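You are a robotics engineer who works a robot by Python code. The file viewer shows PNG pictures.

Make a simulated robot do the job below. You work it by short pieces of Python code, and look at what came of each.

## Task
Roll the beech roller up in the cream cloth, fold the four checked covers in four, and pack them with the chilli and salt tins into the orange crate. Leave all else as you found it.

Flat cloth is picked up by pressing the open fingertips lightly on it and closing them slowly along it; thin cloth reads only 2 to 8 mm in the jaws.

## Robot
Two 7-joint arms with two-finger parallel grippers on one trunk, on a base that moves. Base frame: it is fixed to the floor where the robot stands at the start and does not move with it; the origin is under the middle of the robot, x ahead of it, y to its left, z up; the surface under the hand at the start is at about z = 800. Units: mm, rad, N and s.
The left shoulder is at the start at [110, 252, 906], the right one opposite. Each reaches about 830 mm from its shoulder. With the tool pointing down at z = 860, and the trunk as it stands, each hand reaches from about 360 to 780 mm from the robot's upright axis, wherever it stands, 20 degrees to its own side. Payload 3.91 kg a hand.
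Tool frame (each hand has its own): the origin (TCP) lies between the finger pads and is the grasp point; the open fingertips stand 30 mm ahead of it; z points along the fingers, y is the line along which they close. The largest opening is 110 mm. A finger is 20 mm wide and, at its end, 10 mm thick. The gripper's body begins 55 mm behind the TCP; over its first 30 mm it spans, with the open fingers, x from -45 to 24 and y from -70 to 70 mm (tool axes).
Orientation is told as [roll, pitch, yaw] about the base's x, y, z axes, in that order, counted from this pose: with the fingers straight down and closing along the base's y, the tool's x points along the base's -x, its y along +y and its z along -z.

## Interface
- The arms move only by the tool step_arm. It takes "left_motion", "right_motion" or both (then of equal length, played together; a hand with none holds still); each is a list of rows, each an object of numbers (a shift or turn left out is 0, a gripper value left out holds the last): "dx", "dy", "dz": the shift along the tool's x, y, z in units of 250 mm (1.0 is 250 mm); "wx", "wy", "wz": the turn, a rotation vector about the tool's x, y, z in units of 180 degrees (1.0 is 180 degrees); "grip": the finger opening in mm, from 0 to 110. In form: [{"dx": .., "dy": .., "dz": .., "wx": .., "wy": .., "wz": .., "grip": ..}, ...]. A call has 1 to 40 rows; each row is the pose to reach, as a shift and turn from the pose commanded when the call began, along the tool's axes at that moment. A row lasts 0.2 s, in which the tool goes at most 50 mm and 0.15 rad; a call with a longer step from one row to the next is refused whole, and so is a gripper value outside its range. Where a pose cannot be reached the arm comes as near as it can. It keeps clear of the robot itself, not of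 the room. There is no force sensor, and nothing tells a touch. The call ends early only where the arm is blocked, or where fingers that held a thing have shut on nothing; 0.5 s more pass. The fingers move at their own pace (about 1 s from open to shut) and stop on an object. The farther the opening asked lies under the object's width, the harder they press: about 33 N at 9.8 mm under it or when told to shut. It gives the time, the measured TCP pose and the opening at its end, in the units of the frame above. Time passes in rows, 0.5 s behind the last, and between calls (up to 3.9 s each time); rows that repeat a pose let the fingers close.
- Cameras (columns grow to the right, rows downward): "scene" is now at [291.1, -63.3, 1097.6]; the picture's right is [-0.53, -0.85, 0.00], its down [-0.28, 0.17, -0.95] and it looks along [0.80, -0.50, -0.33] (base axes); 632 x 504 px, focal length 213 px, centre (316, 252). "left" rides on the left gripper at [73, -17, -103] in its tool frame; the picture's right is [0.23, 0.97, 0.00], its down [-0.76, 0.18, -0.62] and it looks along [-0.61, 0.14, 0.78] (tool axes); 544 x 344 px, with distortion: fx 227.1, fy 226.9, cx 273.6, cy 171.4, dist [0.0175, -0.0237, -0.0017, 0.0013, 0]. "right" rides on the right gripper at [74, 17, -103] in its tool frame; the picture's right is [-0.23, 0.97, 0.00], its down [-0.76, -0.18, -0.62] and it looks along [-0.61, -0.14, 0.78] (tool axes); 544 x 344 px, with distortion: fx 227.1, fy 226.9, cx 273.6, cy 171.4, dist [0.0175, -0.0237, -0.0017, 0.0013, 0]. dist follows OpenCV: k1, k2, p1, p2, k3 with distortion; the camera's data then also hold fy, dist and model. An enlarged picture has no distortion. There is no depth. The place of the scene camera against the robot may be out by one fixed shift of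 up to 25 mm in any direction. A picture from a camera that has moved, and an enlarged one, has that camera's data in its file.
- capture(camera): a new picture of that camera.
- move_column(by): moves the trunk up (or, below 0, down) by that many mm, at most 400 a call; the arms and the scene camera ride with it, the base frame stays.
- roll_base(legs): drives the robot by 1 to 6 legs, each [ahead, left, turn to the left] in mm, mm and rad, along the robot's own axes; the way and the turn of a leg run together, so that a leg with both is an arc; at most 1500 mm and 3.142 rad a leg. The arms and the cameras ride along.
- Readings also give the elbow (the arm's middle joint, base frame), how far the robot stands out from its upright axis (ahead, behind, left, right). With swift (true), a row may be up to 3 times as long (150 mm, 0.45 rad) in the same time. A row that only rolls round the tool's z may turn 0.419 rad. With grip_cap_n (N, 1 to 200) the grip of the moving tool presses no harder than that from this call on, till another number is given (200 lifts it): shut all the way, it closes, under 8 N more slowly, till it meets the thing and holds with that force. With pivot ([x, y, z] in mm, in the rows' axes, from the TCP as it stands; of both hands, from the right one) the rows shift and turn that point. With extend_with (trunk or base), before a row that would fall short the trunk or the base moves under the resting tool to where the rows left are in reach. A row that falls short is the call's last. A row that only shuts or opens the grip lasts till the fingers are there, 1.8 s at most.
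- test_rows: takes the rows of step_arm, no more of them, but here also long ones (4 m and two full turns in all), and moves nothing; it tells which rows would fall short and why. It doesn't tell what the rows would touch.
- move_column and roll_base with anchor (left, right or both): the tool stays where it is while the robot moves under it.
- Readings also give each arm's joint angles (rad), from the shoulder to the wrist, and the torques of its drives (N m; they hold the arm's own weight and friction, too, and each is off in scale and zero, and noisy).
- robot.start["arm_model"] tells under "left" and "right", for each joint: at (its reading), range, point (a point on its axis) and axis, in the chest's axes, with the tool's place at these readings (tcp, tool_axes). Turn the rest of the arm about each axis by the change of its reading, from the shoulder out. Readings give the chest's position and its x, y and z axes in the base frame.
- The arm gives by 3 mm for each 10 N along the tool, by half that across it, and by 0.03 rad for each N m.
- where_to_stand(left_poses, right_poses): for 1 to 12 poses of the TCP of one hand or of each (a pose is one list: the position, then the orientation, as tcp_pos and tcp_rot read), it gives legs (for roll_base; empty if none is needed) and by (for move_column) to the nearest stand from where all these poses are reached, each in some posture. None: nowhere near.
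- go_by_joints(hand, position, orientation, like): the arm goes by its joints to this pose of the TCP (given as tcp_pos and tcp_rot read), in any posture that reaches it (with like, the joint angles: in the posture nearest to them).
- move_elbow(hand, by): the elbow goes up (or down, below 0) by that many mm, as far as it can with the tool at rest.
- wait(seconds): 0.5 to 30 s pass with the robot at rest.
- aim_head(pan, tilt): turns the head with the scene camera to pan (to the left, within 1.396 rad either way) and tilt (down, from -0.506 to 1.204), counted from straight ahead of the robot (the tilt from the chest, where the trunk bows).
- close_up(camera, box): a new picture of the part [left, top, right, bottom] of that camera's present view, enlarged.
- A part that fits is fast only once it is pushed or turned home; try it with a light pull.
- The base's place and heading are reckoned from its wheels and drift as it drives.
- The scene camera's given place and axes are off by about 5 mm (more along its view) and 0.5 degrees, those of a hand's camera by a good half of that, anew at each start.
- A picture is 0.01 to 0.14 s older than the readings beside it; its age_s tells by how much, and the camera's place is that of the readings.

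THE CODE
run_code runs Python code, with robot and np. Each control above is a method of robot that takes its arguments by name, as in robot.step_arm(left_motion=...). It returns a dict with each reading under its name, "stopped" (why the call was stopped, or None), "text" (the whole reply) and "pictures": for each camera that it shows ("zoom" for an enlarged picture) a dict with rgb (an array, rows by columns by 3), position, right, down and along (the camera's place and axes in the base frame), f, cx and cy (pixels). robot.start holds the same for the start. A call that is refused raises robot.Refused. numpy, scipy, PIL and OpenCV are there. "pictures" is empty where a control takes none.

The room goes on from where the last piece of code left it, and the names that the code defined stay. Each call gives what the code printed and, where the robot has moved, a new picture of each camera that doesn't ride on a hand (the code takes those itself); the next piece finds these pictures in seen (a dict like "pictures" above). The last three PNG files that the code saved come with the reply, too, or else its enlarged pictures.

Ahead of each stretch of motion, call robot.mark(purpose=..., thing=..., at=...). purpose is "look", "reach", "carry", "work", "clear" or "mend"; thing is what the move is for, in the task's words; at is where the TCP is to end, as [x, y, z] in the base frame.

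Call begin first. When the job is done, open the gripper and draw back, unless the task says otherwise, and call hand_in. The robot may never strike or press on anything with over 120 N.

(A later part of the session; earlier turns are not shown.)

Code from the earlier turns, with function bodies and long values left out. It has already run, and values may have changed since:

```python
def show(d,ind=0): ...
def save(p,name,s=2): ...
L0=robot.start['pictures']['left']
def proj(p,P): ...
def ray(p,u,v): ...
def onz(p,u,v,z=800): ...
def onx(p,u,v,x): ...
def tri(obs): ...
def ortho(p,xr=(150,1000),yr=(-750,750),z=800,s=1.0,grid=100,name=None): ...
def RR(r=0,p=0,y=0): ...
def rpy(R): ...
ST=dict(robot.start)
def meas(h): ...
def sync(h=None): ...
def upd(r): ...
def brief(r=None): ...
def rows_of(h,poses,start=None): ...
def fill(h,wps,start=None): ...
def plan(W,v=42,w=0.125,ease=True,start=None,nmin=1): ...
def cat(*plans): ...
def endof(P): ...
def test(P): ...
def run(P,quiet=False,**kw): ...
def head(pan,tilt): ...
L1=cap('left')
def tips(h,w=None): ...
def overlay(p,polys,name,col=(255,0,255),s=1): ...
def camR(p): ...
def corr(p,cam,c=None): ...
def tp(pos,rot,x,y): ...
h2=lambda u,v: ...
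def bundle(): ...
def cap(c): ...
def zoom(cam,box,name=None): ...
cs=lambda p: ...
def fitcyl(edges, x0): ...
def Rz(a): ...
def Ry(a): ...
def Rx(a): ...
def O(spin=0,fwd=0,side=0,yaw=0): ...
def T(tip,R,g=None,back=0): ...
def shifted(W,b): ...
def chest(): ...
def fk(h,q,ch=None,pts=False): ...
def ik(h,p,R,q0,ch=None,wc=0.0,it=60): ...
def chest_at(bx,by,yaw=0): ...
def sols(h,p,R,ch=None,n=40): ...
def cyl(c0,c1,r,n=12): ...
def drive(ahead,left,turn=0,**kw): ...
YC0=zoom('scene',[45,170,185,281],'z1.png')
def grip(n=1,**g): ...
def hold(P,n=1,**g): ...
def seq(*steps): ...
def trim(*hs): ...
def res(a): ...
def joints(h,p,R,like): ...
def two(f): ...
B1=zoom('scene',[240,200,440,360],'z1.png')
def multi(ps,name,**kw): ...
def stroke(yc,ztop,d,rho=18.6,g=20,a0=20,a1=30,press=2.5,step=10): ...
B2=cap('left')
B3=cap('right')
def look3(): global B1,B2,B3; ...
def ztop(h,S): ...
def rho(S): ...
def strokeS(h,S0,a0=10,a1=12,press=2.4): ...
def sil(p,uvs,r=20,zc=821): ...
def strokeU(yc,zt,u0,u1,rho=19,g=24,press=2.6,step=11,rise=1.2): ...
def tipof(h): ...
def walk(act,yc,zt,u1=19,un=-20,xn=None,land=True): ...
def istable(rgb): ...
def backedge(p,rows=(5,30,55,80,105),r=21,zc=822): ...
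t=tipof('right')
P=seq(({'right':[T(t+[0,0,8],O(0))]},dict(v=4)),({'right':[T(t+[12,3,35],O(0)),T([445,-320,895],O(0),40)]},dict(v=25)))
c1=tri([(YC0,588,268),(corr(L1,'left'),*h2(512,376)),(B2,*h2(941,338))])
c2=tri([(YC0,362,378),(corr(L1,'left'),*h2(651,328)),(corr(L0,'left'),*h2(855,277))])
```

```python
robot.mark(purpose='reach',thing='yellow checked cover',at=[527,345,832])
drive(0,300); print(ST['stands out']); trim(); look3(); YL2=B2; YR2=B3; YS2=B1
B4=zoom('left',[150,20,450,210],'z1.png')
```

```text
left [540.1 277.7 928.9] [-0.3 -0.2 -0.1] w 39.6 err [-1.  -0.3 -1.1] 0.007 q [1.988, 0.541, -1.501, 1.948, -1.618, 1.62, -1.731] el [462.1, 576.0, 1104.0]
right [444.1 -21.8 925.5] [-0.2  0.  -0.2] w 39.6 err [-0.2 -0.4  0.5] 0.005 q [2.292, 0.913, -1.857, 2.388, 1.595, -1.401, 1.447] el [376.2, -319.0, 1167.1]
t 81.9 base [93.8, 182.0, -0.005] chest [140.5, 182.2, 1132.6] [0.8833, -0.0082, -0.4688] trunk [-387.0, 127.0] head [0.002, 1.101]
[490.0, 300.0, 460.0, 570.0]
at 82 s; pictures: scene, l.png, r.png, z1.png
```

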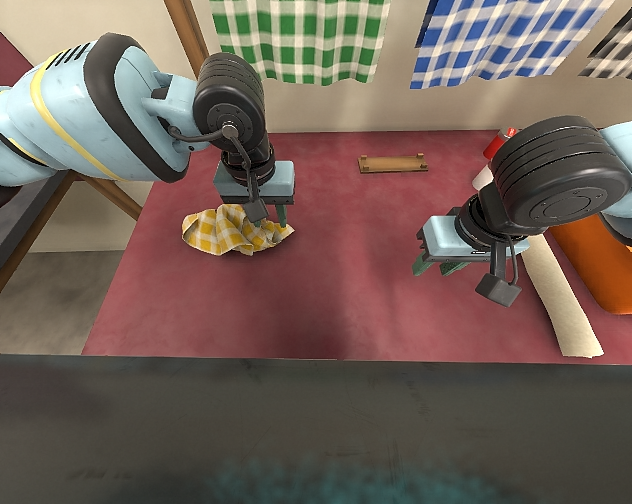

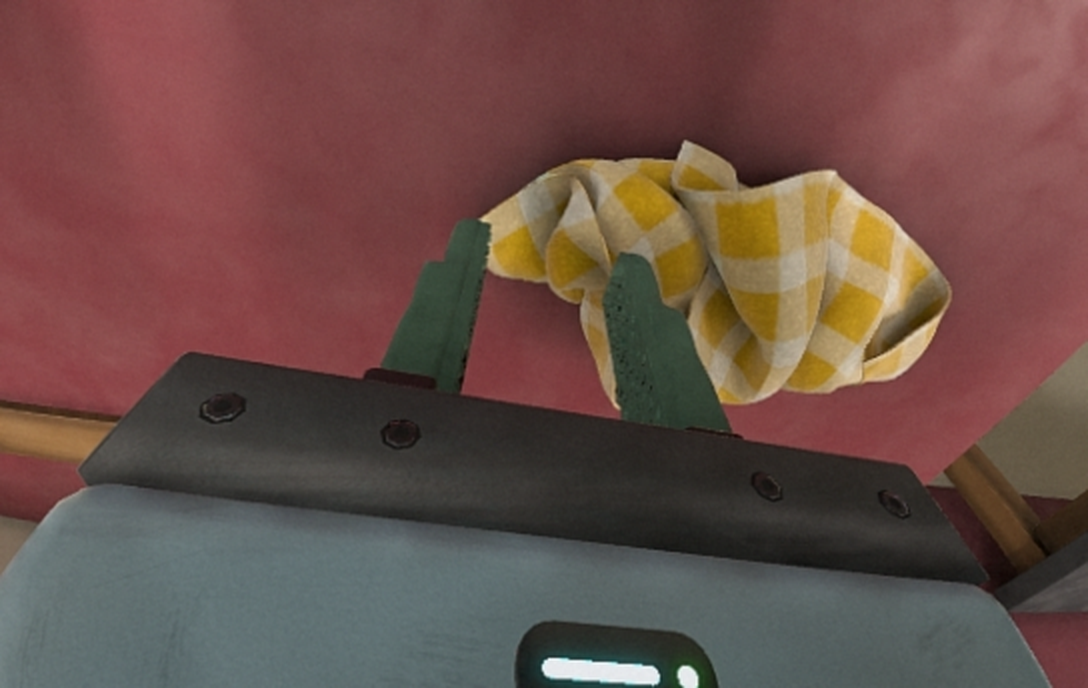

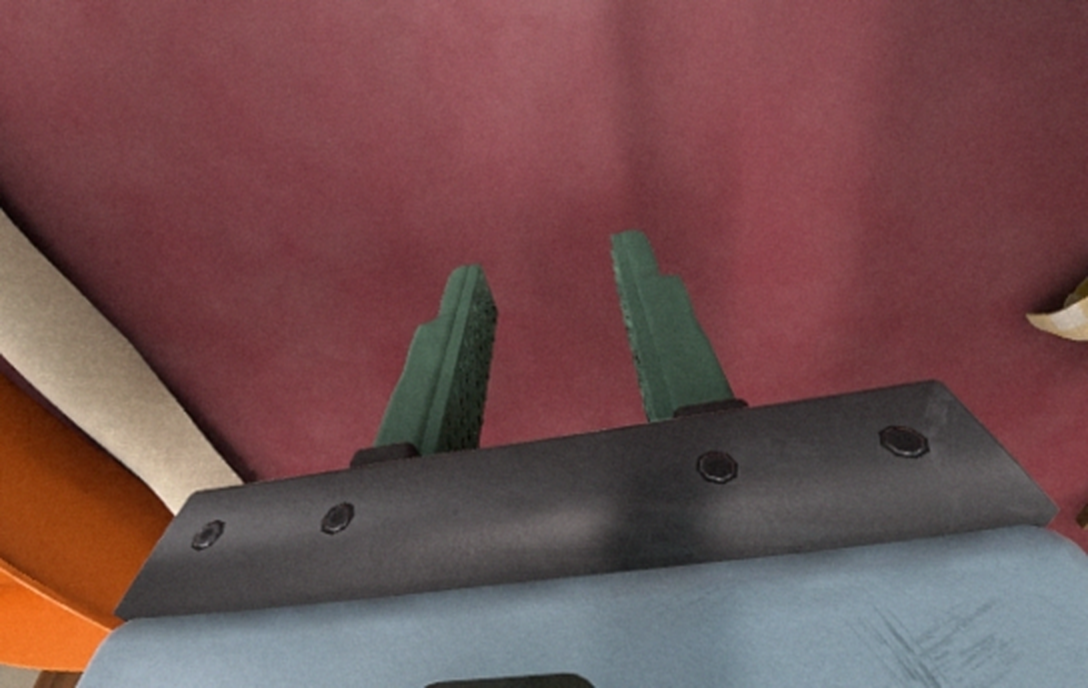

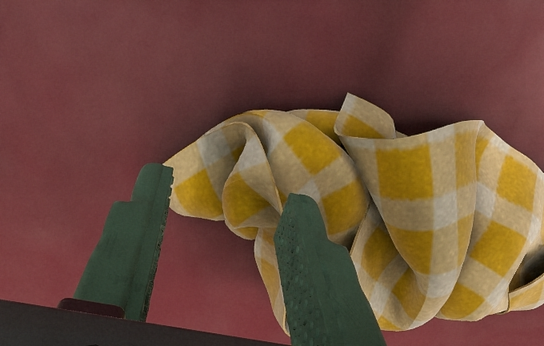

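```python
YD=zoom('scene',[205,205,305,285],'z1.png'); YE=zoom('left',[300,50,430,132],'z2.png')
multi([YL2,YC0,YS2],'o1.png',xr=(480,700),yr=(210,430),z=812,s=2.4,grid=20)
print(tri([(YE,*proj(YE,np.array(c2[0])))]+[(YC0,362,378)]) if 0 else '')
print('c2',tri([(YC0,362,378),(YL2,*h2(685,141))]),'c1',tri([(YC0,588,268),(YR2,*h2(1027,315)),(YS2,295,231)]))
print('c2 arch',tri([(YC0,350,335),(YL2,*h2(673,186))]),'fold',tri([(YC0,206,375),(YL2,*h2(835,171))]))
```

```text
c2 (array([515.8, 334.6, 804.3]), [1.4, 1.4]) c1 (array([586. , 237.3, 803. ]), [1.6, 1.2, 1.0])
c2 arch (array([530.6, 330.8, 824. ]), [1.0, 1.0]) fold (array([510.5, 402. , 816.8]), [1.7, 1.7])
at 82 s; pictures: z1.png, z2.png, o1.png
```

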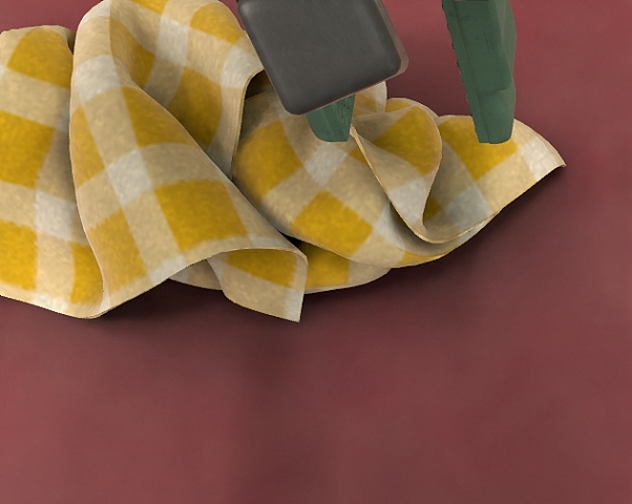

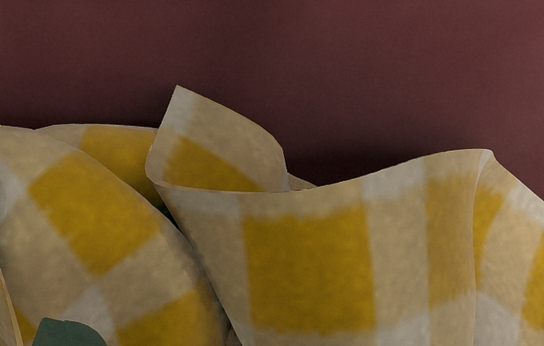

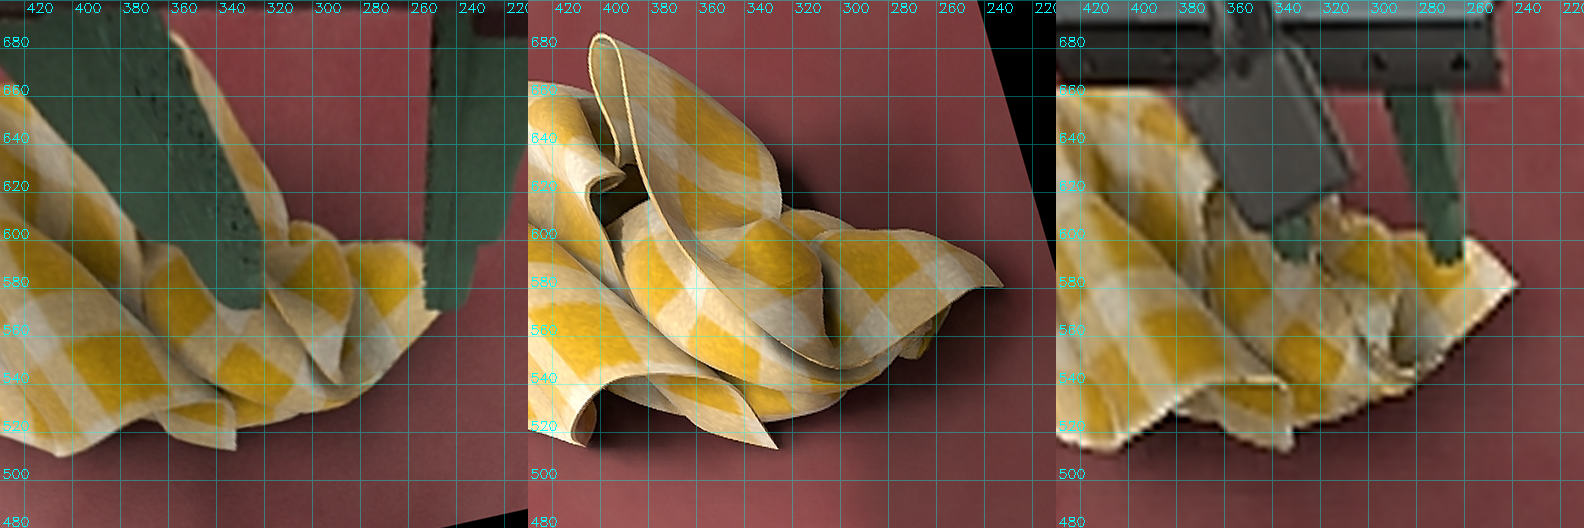

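```python
robot.mark(purpose='reach',thing='yellow checked cover, right corner',at=[583,249,830])
P=seq(({'right':[T([540,150,880],O(70),50),T([583,249,835],O(104),52)],'left':[T([500,420,900],O(0),45),T([480,450,895],O(0),45)]},dict(v=40)))
test(P); run(P); look3()
overlay(B3,list(tips('right')-[0,0,33]),'r.png',s=2)
```

```text
16 rows: every row is in reach
TEXT ["left joints allow a turn about the tool's z of: [1.047, -4.887]", "right joints allow a turn about the tool's z of: [3.491, -2.443]"]
left [479.3 448.7 924.4] [-0.4 -0.2 -0.1] w 45.6 err [-0.7 -1.3 -0.6] 0.008 q [1.925, 1.134, -1.452, 2.293, -1.616, 1.599, -1.979] el [330.0, 720.0, 1104.9]
right [582.6 247.7 863.8] [  0.4   0.2 104. ] w 51.6 err [-0.4 -1.3 -1.2] 0.008 q [2.049, -0.019, -1.777, 1.34, 1.613, -1.375, -0.468] el [488.1, -38.1, 1113.9]
t 85.6 base [93.8, 181.6, -0.005] chest [140.2, 180.6, 1133.0] [0.8835, -0.0078, -0.4683] trunk [-387.0, 127.0] head [0.002, 1.101]
at 86 s; pictures: scene, l.png, r.png
```

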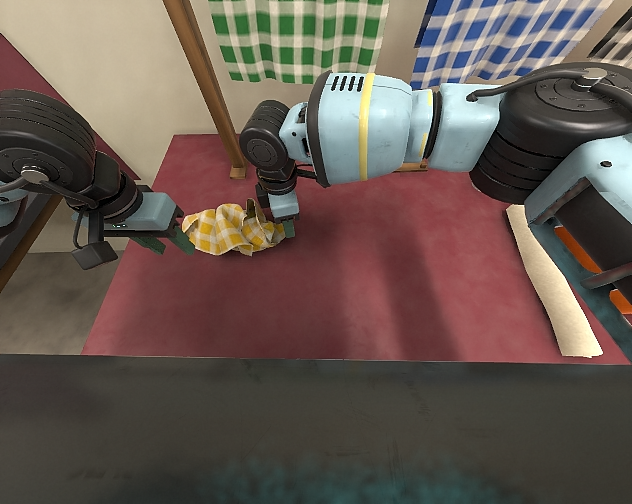

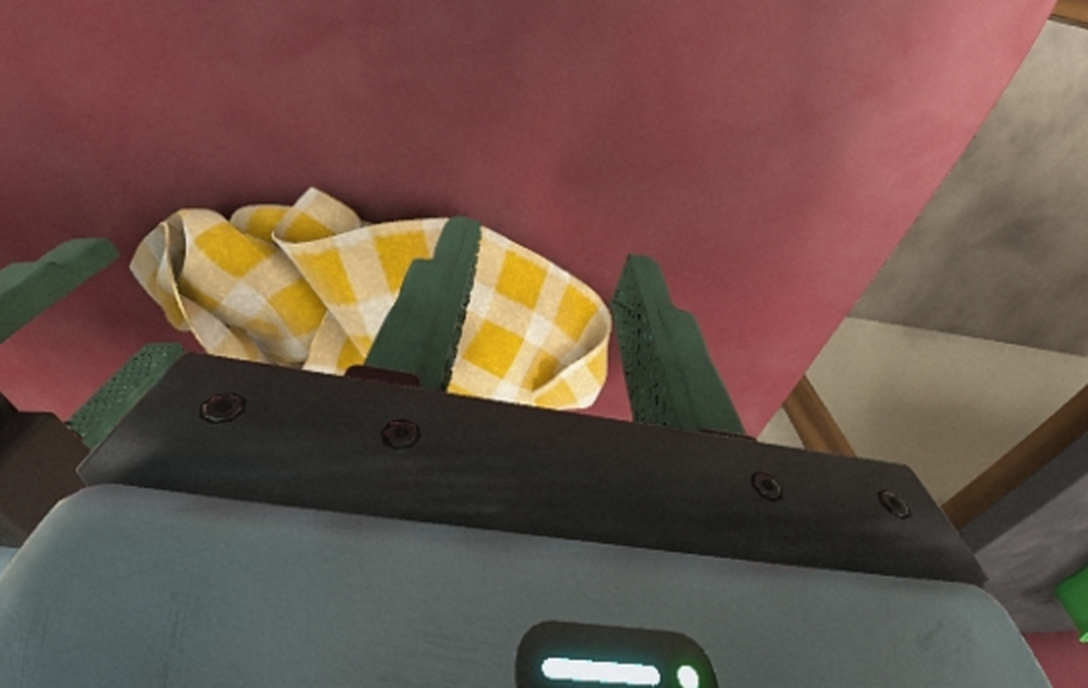

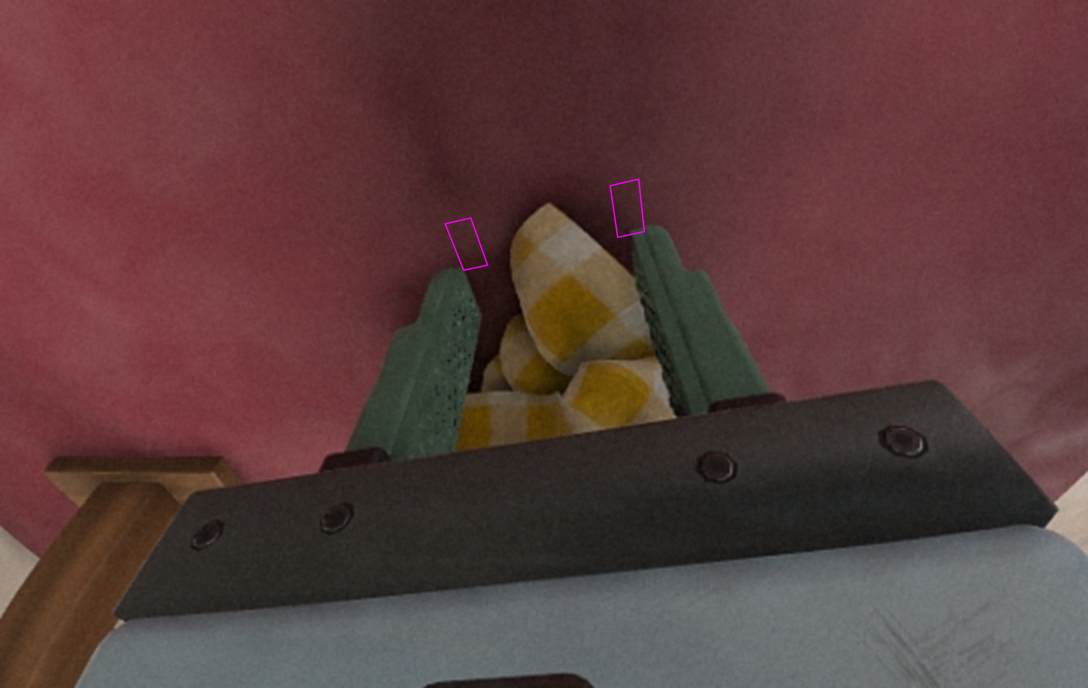

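```python
trim()
c=[582,252]; R1=O(104)
P=seq(({'right':[T(c+[812],R1,50),T(c+[800.3],R1,48)]},dict(v=[14,7])))
P['right']+=[T(c+[800.3],R1,g) for g in(38,28,18,0,0)]
run(P)
robot.mark(purpose='work',thing='yellow checked cover, draw out the first corner',at=[560,90,890])
run(plan({'right':[T([578,235,830],R1),T([560,110,865],O(98))]},v=[14,25]))
look3(); YD=zoom('scene',[170,170,350,314],'z1.png')
```

```text
TEXT ["right joints allow a turn about the tool's z of: [3.491, -2.443]"]
left [479.  448.5 924.6] [-0.3 -0.2 -0.1] w 45.6 err [-0.3 -0.2  0.2] 0.007 q [1.925, 1.133, -1.452, 2.293, -1.616, 1.599, -1.979] el [330.0, 720.0, 1104.9]
right [581.6 252.  832.7] [  0.    0.3 104. ] w 2.8 err [-0.4  0.   2.4] 0.005 q [1.991, -0.042, -1.801, 1.306, 1.564, -1.337, -0.468] el [486.1, -30.9, 1094.9]
t 88.7 base [93.8, 181.6, -0.005] chest [139.8, 180.5, 1133.0] [0.8837, -0.0077, -0.468] trunk [-387.0, 127.0] head [0.002, 1.101]
TEXT ["right joints allow a turn about the tool's z of: [3.316, -2.618]"]
left [479.3 448.7 924.4] [-0.4 -0.2  0. ] w 45.6 err [0. 0. 0.] 0.008 q [1.96, 1.134, -1.491, 2.293, -1.609, 1.585, -1.977] el [329.9, 719.9, 1108.9]
right [560.4 109.6 896.2] [-0.1  0.3 98.4] w 2.8 err [ 0.4 -0.4  1.2] 0.009 q [2.145, 0.408, -1.784, 1.803, 1.604, -1.382, -0.344] el [471.0, -178.9, 1144.0]
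t 91.0 base [93.8, 181.6, -0.005] chest [140.4, 180.7, 1132.5] [0.8831, -0.0078, -0.469] trunk [-387.0, 127.0] head [0.002, 1.101]
at 91 s; pictures: scene, l.png, r.png, z1.png
```

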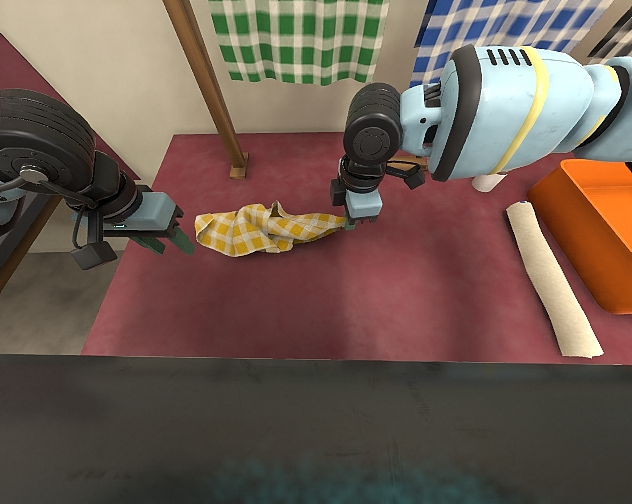

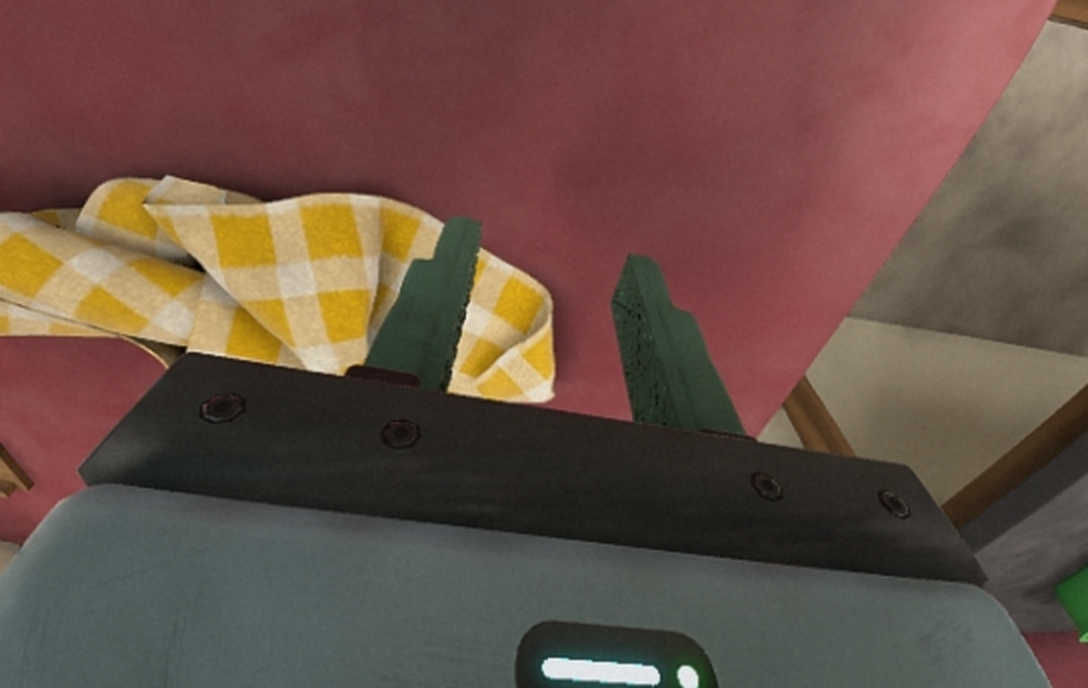

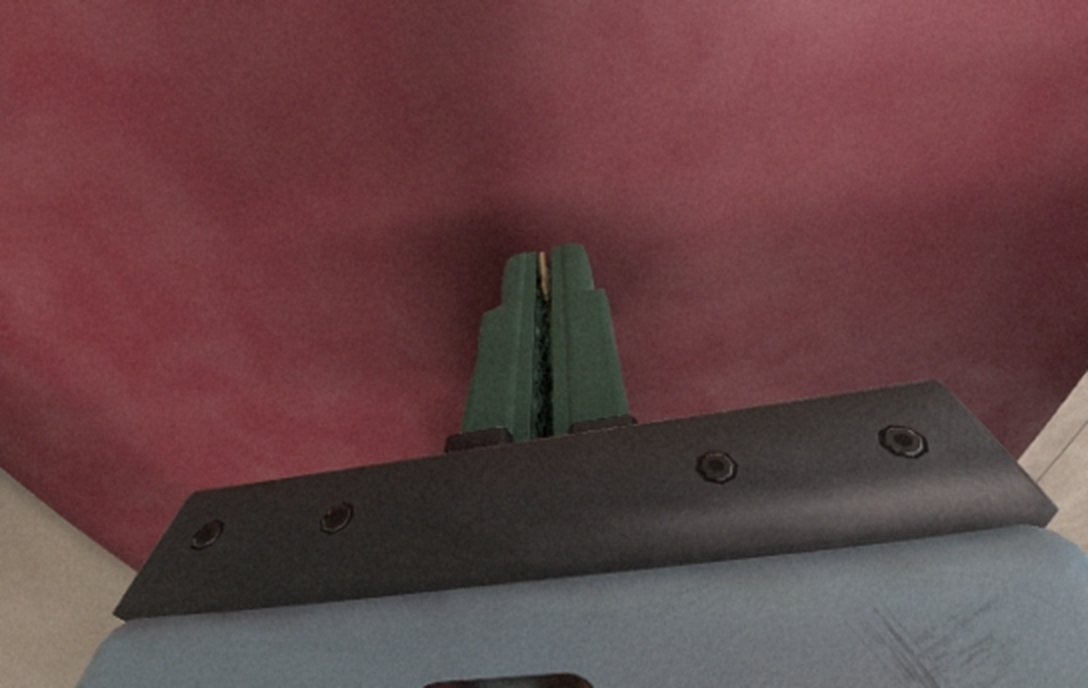

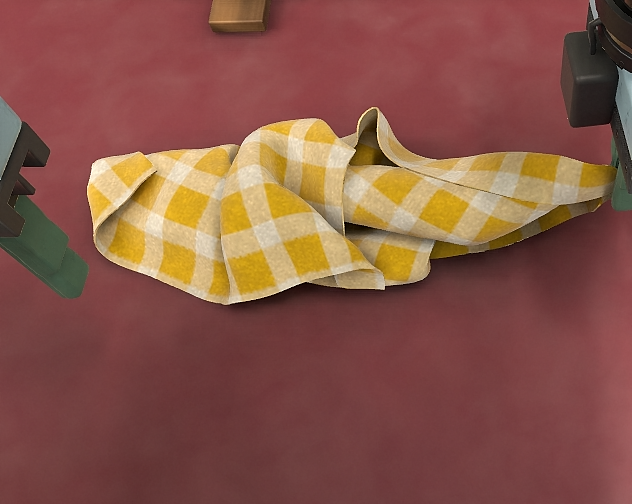

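```python
YD=zoom('scene',[235,215,315,279],'z1.png'); YE=zoom('left',[20,60,170,155],'z2.png')
multi([B2,YD],'o1.png',xr=(480,620),yr=(220,400),z=808,s=4,grid=20)
```

```text
at 91 s; pictures: z1.png, z2.png, o1.png
```

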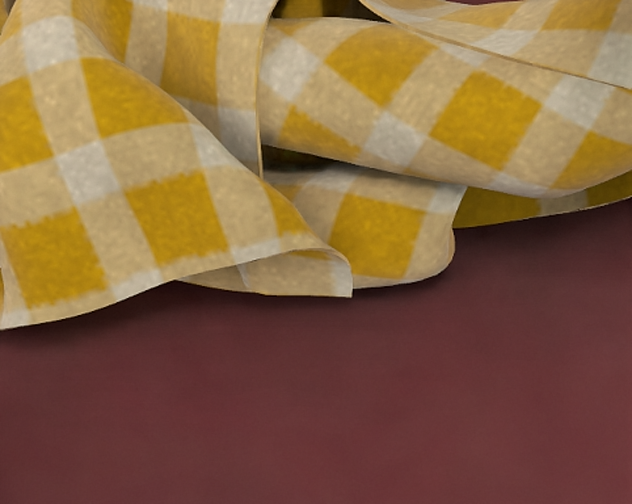

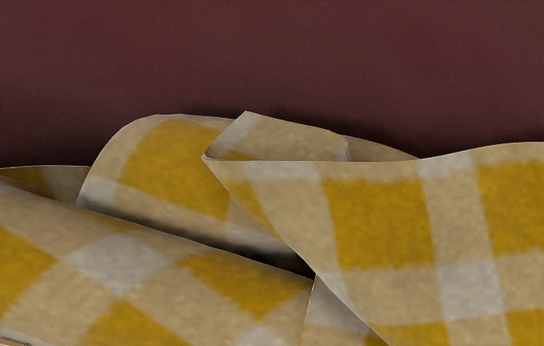

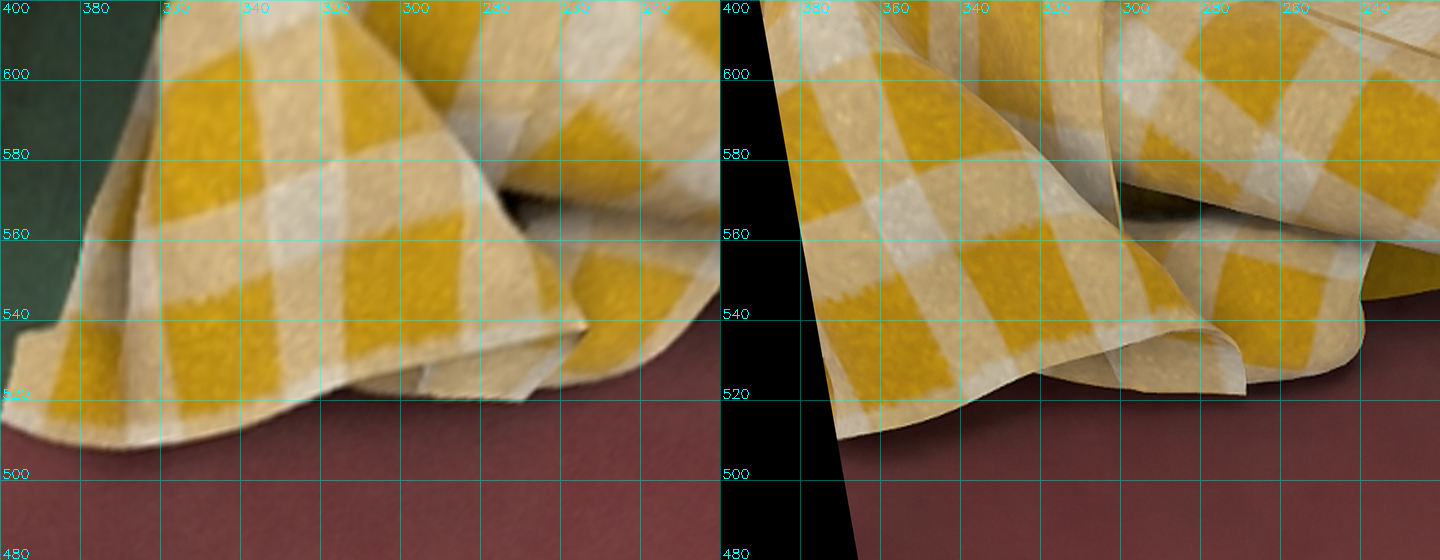

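```python
robot.mark(purpose='work',thing='yellow checked cover, draw the fold off the second corner',at=[570,70,1060])
P=plan({'right':[T([570,70,1030],O(95))]},v=25); test(P); run(P)
look3(); YD=zoom('scene',[170,120,390,296],'r.png')
```

```text
8 rows: every row is in reach
TEXT ["right joints allow a turn about the tool's z of: [3.665, -2.618]"]
left [479.3 448.6 924.5] [-0.4 -0.2 -0.1] w 45.6 err [ 0.  -0.1  0.1] 0.008 q [1.96, 1.134, -1.491, 2.293, -1.609, 1.583, -1.977] el [329.9, 719.9, 1108.9]
right [ 570.4   70.8 1061.4] [ 0.   0.1 95.3] w 2.8 err [0.4 0.8 1.4] 0.005 q [2.402, 0.504, -1.625, 1.751, 1.883, -1.63, -0.426] el [442.8, -209.0, 1224.9]
t 93.3 base [93.8, 181.6, -0.005] chest [140.2, 180.6, 1132.8] [0.8834, -0.0078, -0.4685] trunk [-387.0, 127.0] head [0.002, 1.101]
at 94 s; pictures: scene, l.png, r.png
```

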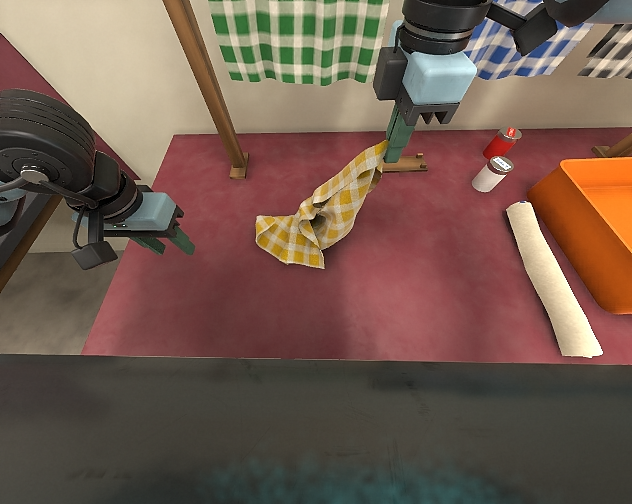

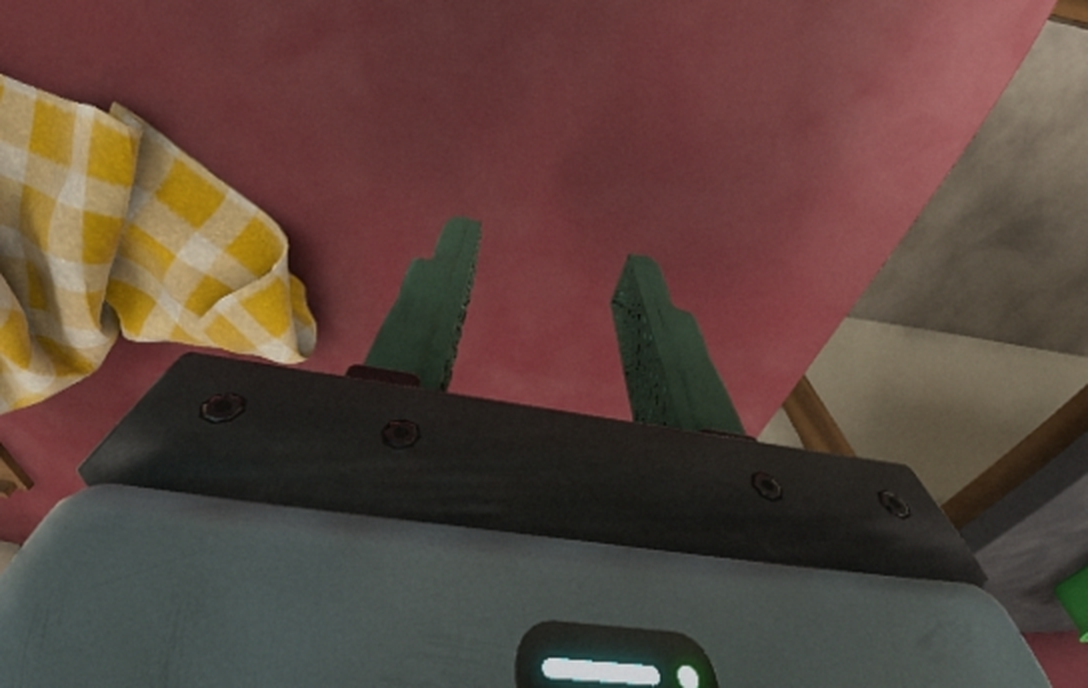

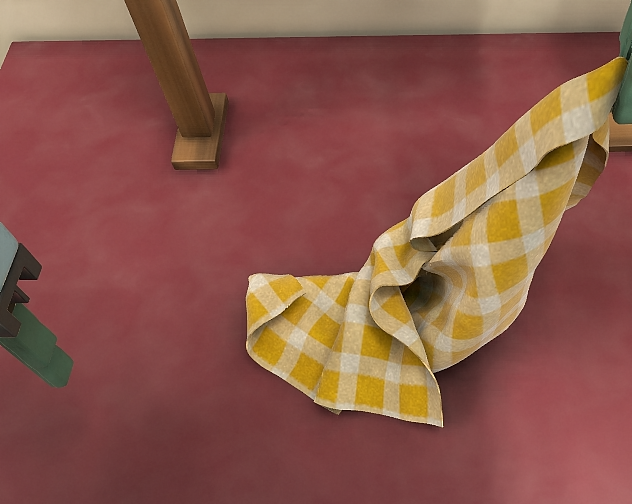

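```python
tip=onz(YD,443,427,805); e1=onz(YD,439,390,812); e2=onz(YD,380,414,808); print(tip,e1,e2)
c=tip[:2]+np.array([11.5,12.5]); R2=O(45)
robot.mark(purpose='reach',thing='yellow checked cover, second corner',at=[c[0],c[1],831])
trim()
P=plan({'left':[T([475,280,885],O(28),52),T([c[0],c[1],840],R2,54)]},v=40); test(P); run(P)
look3(); overlay(B2,list(tips('left')-[0,0,38]),'l.png',s=2)
```

```text
[481.5 164.2 805. ] [510.7 167.2 812. ] [491.3 214.2 808. ]
9 rows: every row is in reach
TEXT ["left joints allow a turn about the tool's z of: [2.269, -3.84]"]
left [494.5 176.8 871. ] [-0.2 -0.1 45.3] w 52.8 err [1.5 0.1 1. ] 0.006 q [1.866, 0.258, -1.564, 1.887, -1.765, 1.587, -0.717] el [484.0, 486.0, 1061.1]
right [ 570.    70.4 1061. ] [ 0.   0.2 95.3] w 2.8 err [-0.4 -0.4 -0.4] 0.006 q [2.398, 0.506, -1.627, 1.754, 1.883, -1.628, -0.424] el [442.8, -209.0, 1224.9]
t 96.3 base [93.8, 181.6, -0.005] chest [140.1, 180.5, 1133.4] [0.8838, -0.0077, -0.4678] trunk [-387.0, 127.0] head [0.002, 1.101]
at 97 s; pictures: scene, r.png, l.png
```

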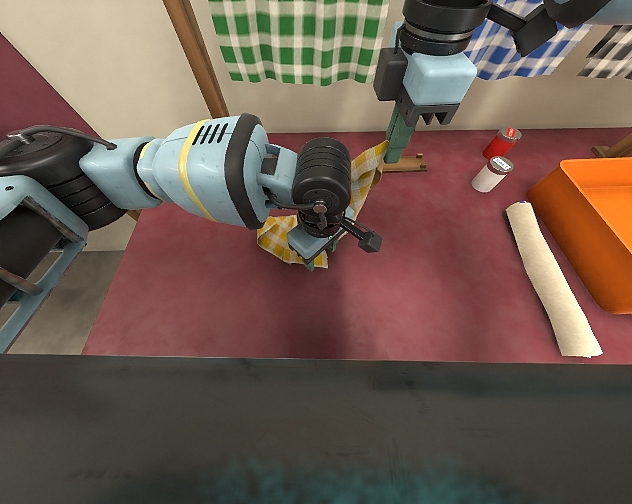

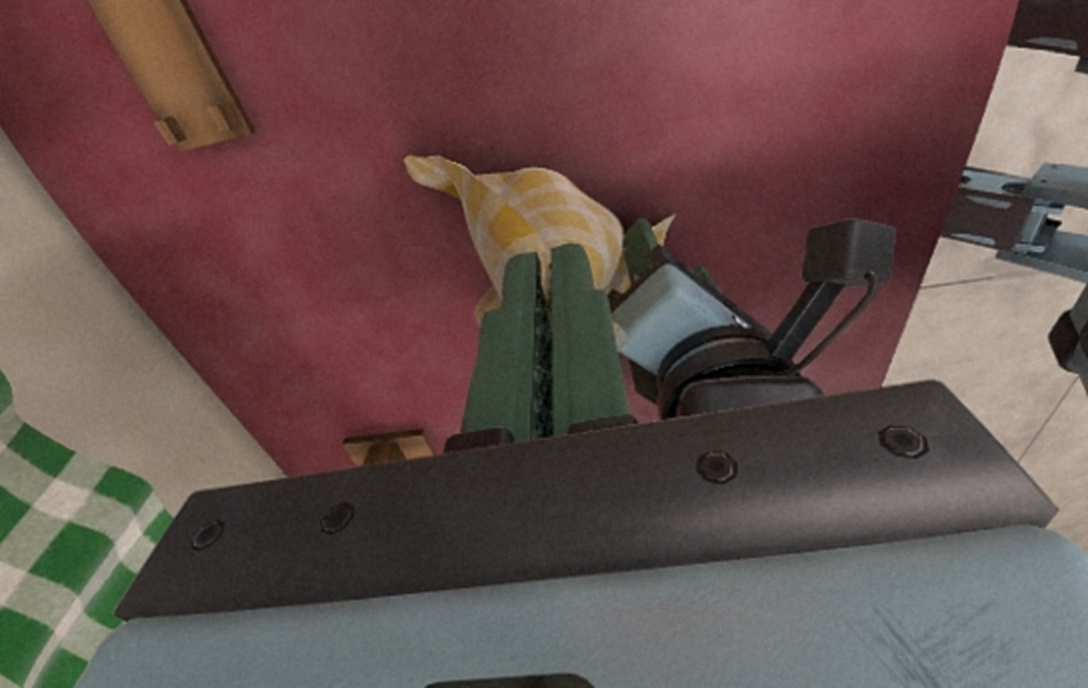

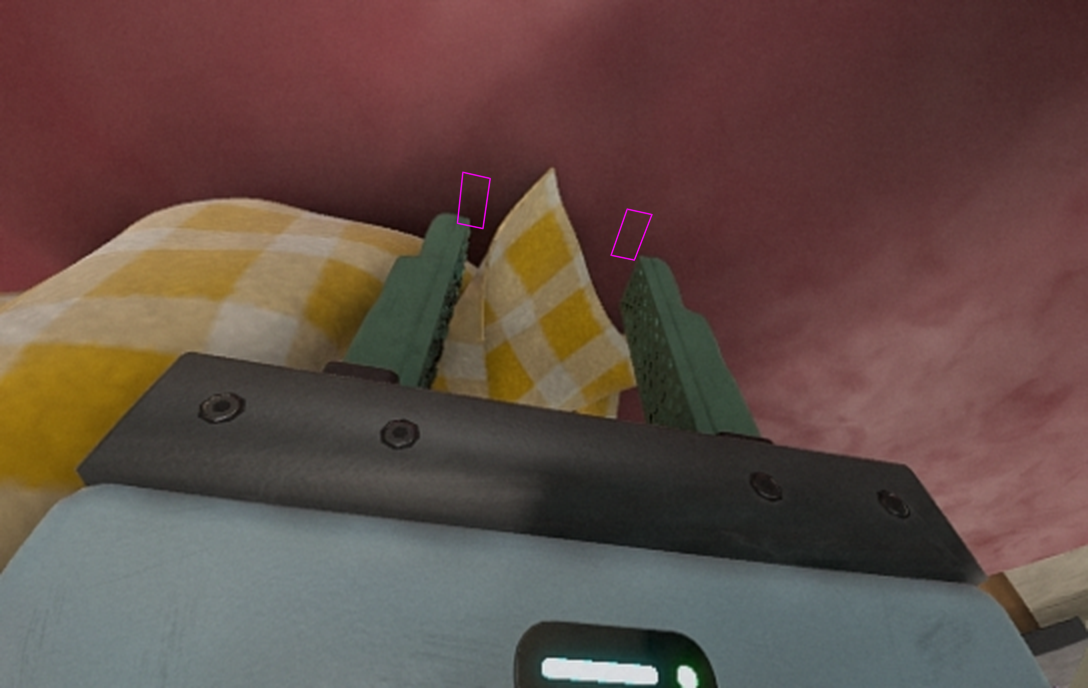

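```python
tip=onz(B2,*h2(553,168),805); print(tip)
trim('left'); c=list(tip[:2]+np.array([11,11.5])); print(c)
P=seq(({'left':[T(c+[814],R2,52),T(c+[801.2],R2,48)]},dict(v=[14,7])))
P['left']+=[T(c+[801.2],R2,g) for g in(38,28,18,0,0)]
run(P)
```

```text
[484.5 159.8 805. ]
[np.float64(495.47380880229264), np.float64(171.3300936179826)]
TEXT ["left joints allow a turn about the tool's z of: [2.269, -3.84]"]
left [495.3 170.9 832.1] [-0.2 -0.1 45.2] w 2.0 err [-0.2 -0.4  0.9] 0.005 q [1.806, 0.237, -1.616, 1.836, -1.836, 1.534, -0.737] el [479.9, 478.8, 1041.0]
right [ 569.7   70.3 1061.1] [ 0.   0.2 95.3] w 2.8 err [-0.7 -0.5 -0.3] 0.006 q [2.398, 0.506, -1.627, 1.754, 1.883, -1.628, -0.424] el [442.8, -209.0, 1224.9]
t 99.9 base [93.8, 181.6, -0.005] chest [139.9, 180.6, 1133.4] [0.8839, -0.0078, -0.4676] trunk [-387.0, 127.0] head [0.002, 1.101]
at 100 s; pictures: scene
```

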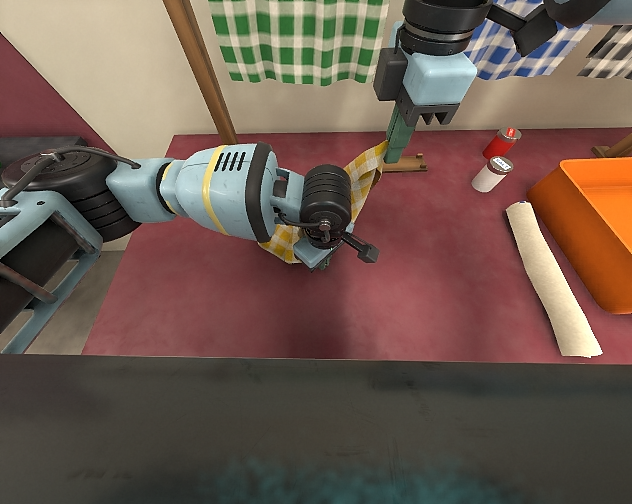

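```python
P=plan({'left':[T([490,200,850],O(35)),T([480,370,1000],O(-15)),T([470,490,1105],O(-45))],'right':[T([565,68,1036],O(95)),T([520,70,1075],O(92)),T([470,85,1105],O(90))]},v=[18,32,32],w=0.12)
test(P);
```

```text
17 rows: every row is in reach
at 100 s; pictures: scene
```

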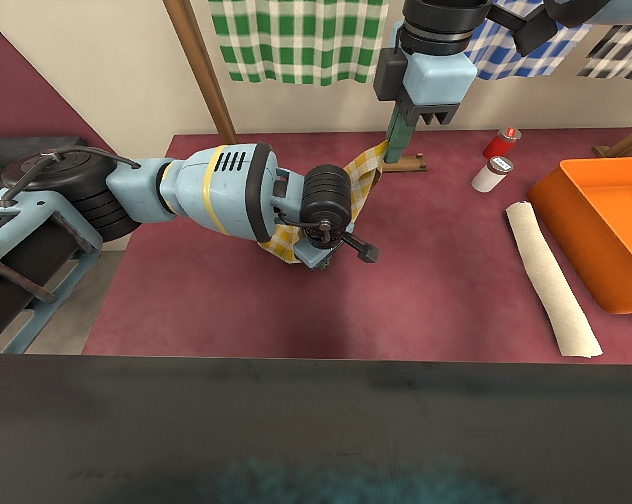

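```python
robot.mark(purpose='work',thing='yellow checked cover, spread it by two corners',at=[470,470,1135])
P=plan({'left':[T([490,200,850],O(35)),T([480,360,1000],O(-15)),T([470,470,1105],O(-45))],'right':[T([565,68,1036],O(95)),T([520,70,1075],O(92)),T([470,90,1105],O(90))]},v=[18,32,32],w=0.12)
run(P); look3(); save(B1,'s.png')
```

```text
TEXT ["left joints allow a turn about the tool's z of: [0.175, -5.934]", "right joints allow a turn about the tool's z of: [0.524, -2.967]"]
left [ 467.8  471.2 1134.2] [  0.1  -0.3 -44.8] w 2.0 err [-2.2  1.2 -0.8] 0.006 q [2.32, 1.079, -1.185, 2.108, -1.117, 2.012, -2.756] el [336.1, 711.0, 1180.1]
right [ 469.8   90.  1134.4] [ 0.1  0.3 90.1] w 2.8 err [-0.2  0.  -0.6] 0.006 q [2.583, 0.51, -1.511, 1.96, 2.117, -1.682, -0.087] el [418.2, -210.0, 1276.1]
t 103.9 base [93.8, 181.6, -0.005] chest [140.6, 180.6, 1131.4] [0.8825, -0.0078, -0.4702] trunk [-387.0, 127.0] head [0.002, 1.101]
at 105 s; pictures: scene, l.png, r.png, s.png
```

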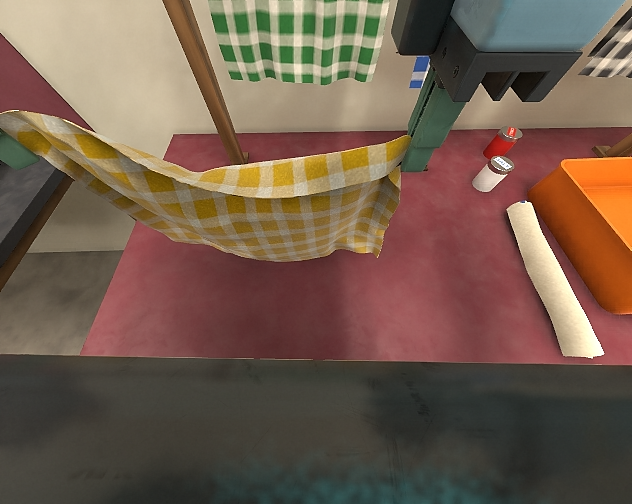

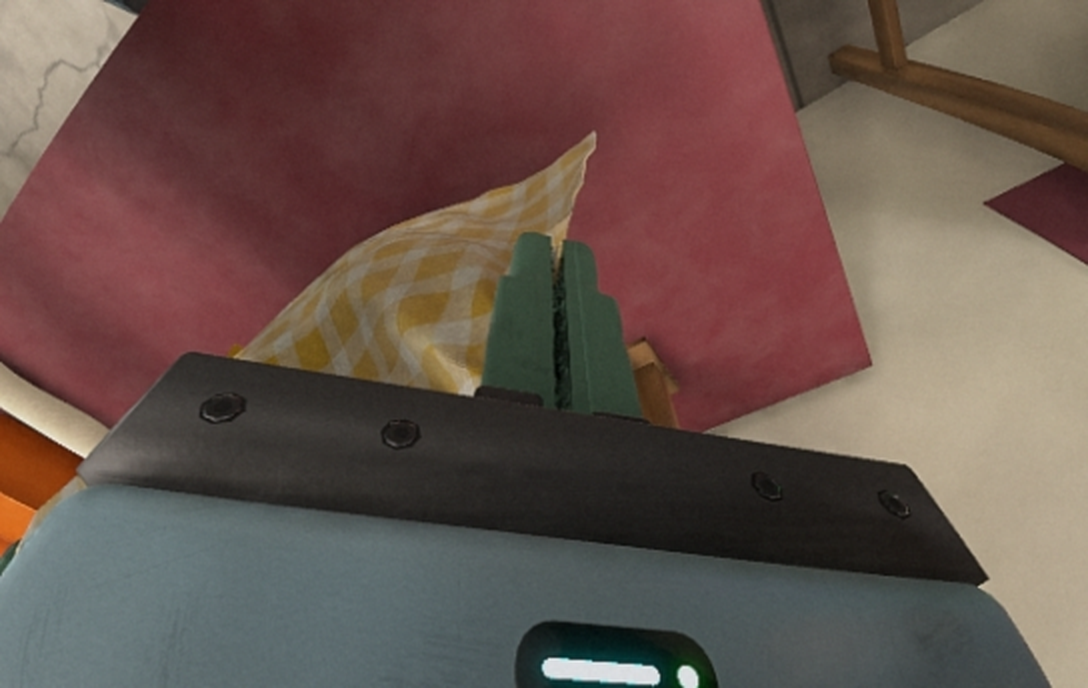

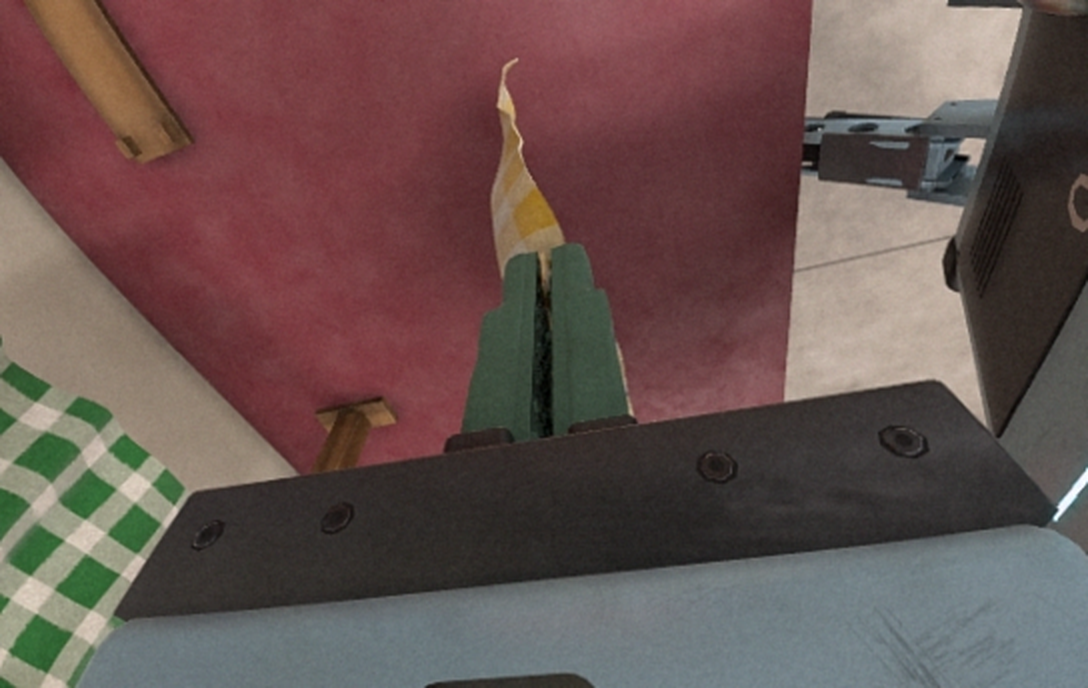

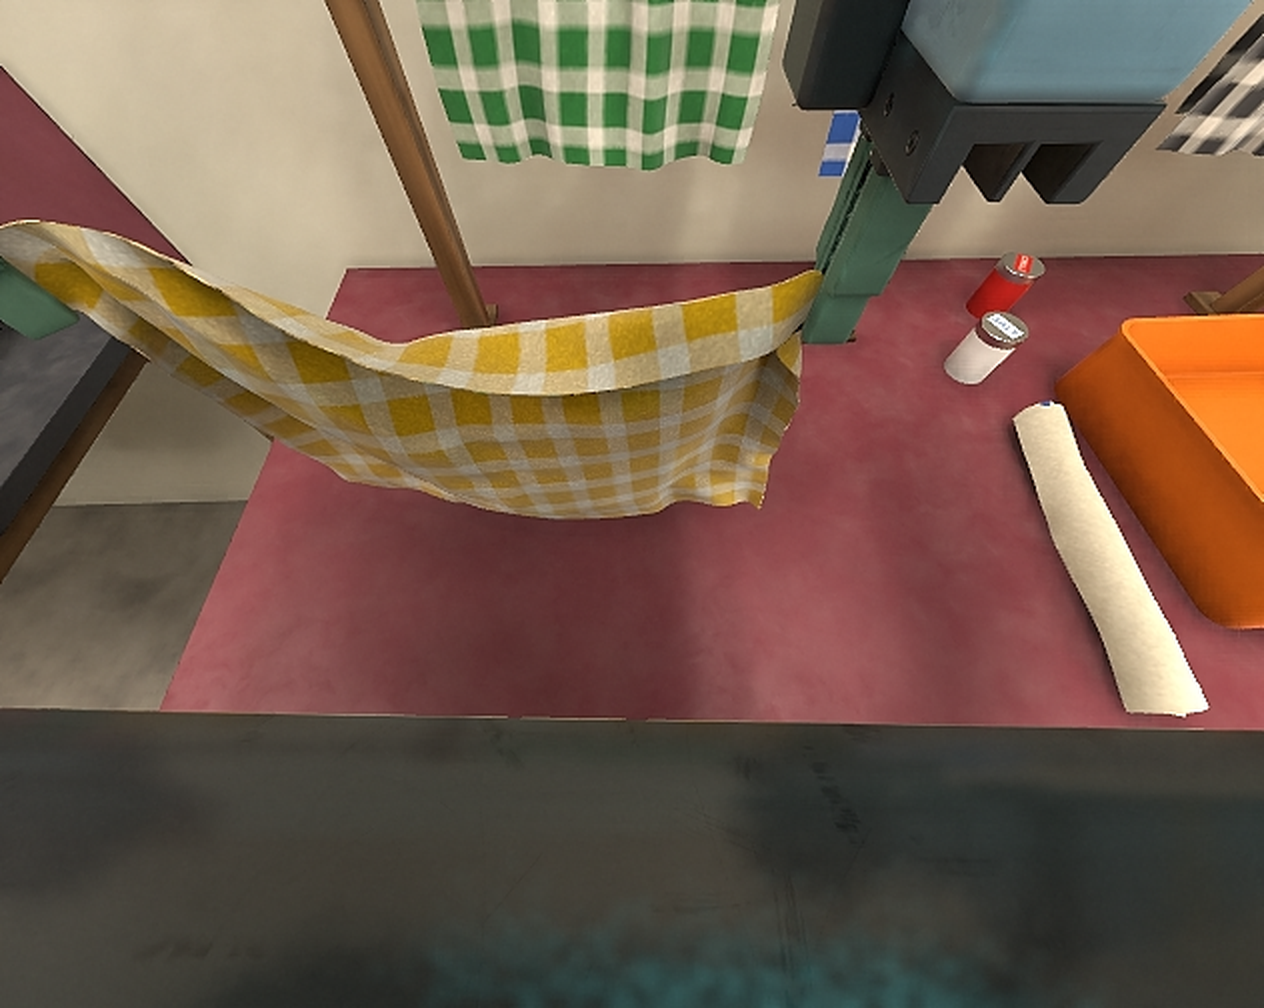

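```python
print('BR',tri([(B1,*h2(760,508)),(B3,*h2(518,59))]),'BL',tri([(B1,*h2(347,480)),(B2,*h2(595,131))]))
edge=[(0,232),(40,232),(120,258),(200,283),(260,325),(330,357),(420,385),(520,395),(600,391),(700,372),(770,348),(810,315)]
for x in(455,465,475):
    E=np.array([onx(B1,*h2(*uv),x) for uv in edge]); print(x,np.linalg.norm(np.diff(E,axis=0),axis=1).sum().round(),E[[0,3,6,8,-1]].tolist().__class__ and E[[0,3,6,8,-1]])
print('bottom',[onx(B1,*h2(*uv),470) for uv in[(347,480),(470,505),(580,519),(690,502),(760,508)]])
YD=zoom('scene',[0,60,420,395],'z1.png')
```

```text
BR (array([482.2,  56.4, 877.1]), [2.8, 2.8]) BL (array([513.6, 486.6, 860.9]), [9.7, 9.7])
455 356.0 [[ 455.   416.5 1155.8]
 [ 455.   361.4 1135.9]
 [ 455.   297.3 1077.6]
 [ 455.   202.1 1073.8]
 [ 455.   107.  1122.4]]
465 379.0 [[ 465.   431.  1150. ]
 [ 465.   372.4 1128.8]
 [ 465.   304.4 1066.9]
 [ 465.   203.2 1062.7]
 [ 465.   102.1 1114.4]]
475 401.0 [[ 475.   445.5 1144.1]
 [ 475.   383.5 1121.7]
 [ 475.   311.4 1056.1]
 [ 475.   204.2 1051.7]
 [ 475.    97.2 1106.4]]
bottom [array([470. , 414.4, 952.4]), array([470. , 329.8, 909.1]), array([470. , 234. , 880.5]), array([470. , 132.9, 916.6]), array([470. ,  67.8, 905.4])]
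at 108 s; pictures: z1.png
```

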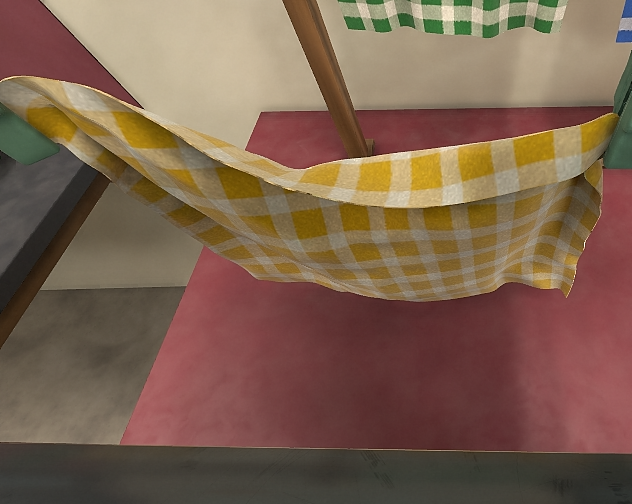

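```python
trim()
P=plan({'left':[T([470,510,1080],O(-45))],'right':[T([470,90,1080],O(90))]},v=12); test(P); run(P)
look3(); YD=zoom('scene',[0,60,420,395],'z1.png')
```

```text
5 rows: every row is in reach
TEXT ["left joints allow a turn about the tool's z of: [0.0, -5.934]", "right joints allow a turn about the tool's z of: [2.094, -2.967]"]
left [ 470.   509.5 1109.4] [  0.1  -0.3 -44.8] w 2.0 err [ 0.  -0.5 -0.6] 0.006 q [2.246, 1.201, -1.178, 2.128, -1.192, 1.998, -2.89] el [304.8, 731.0, 1159.9]
right [ 470.4   90.5 1109.9] [ 0.1  0.2 90. ] w 2.8 err [ 0.4  0.5 -0.1] 0.004 q [2.541, 0.515, -1.532, 2.002, 2.068, -1.644, -0.066] el [423.9, -211.7, 1263.9]
t 109.4 base [93.8, 181.6, -0.005] chest [140.7, 180.5, 1131.5] [0.8825, -0.0077, -0.4703] trunk [-387.0, 127.0] head [0.002, 1.101]
at 110 s; pictures: scene, l.png, r.png, z1.png
```

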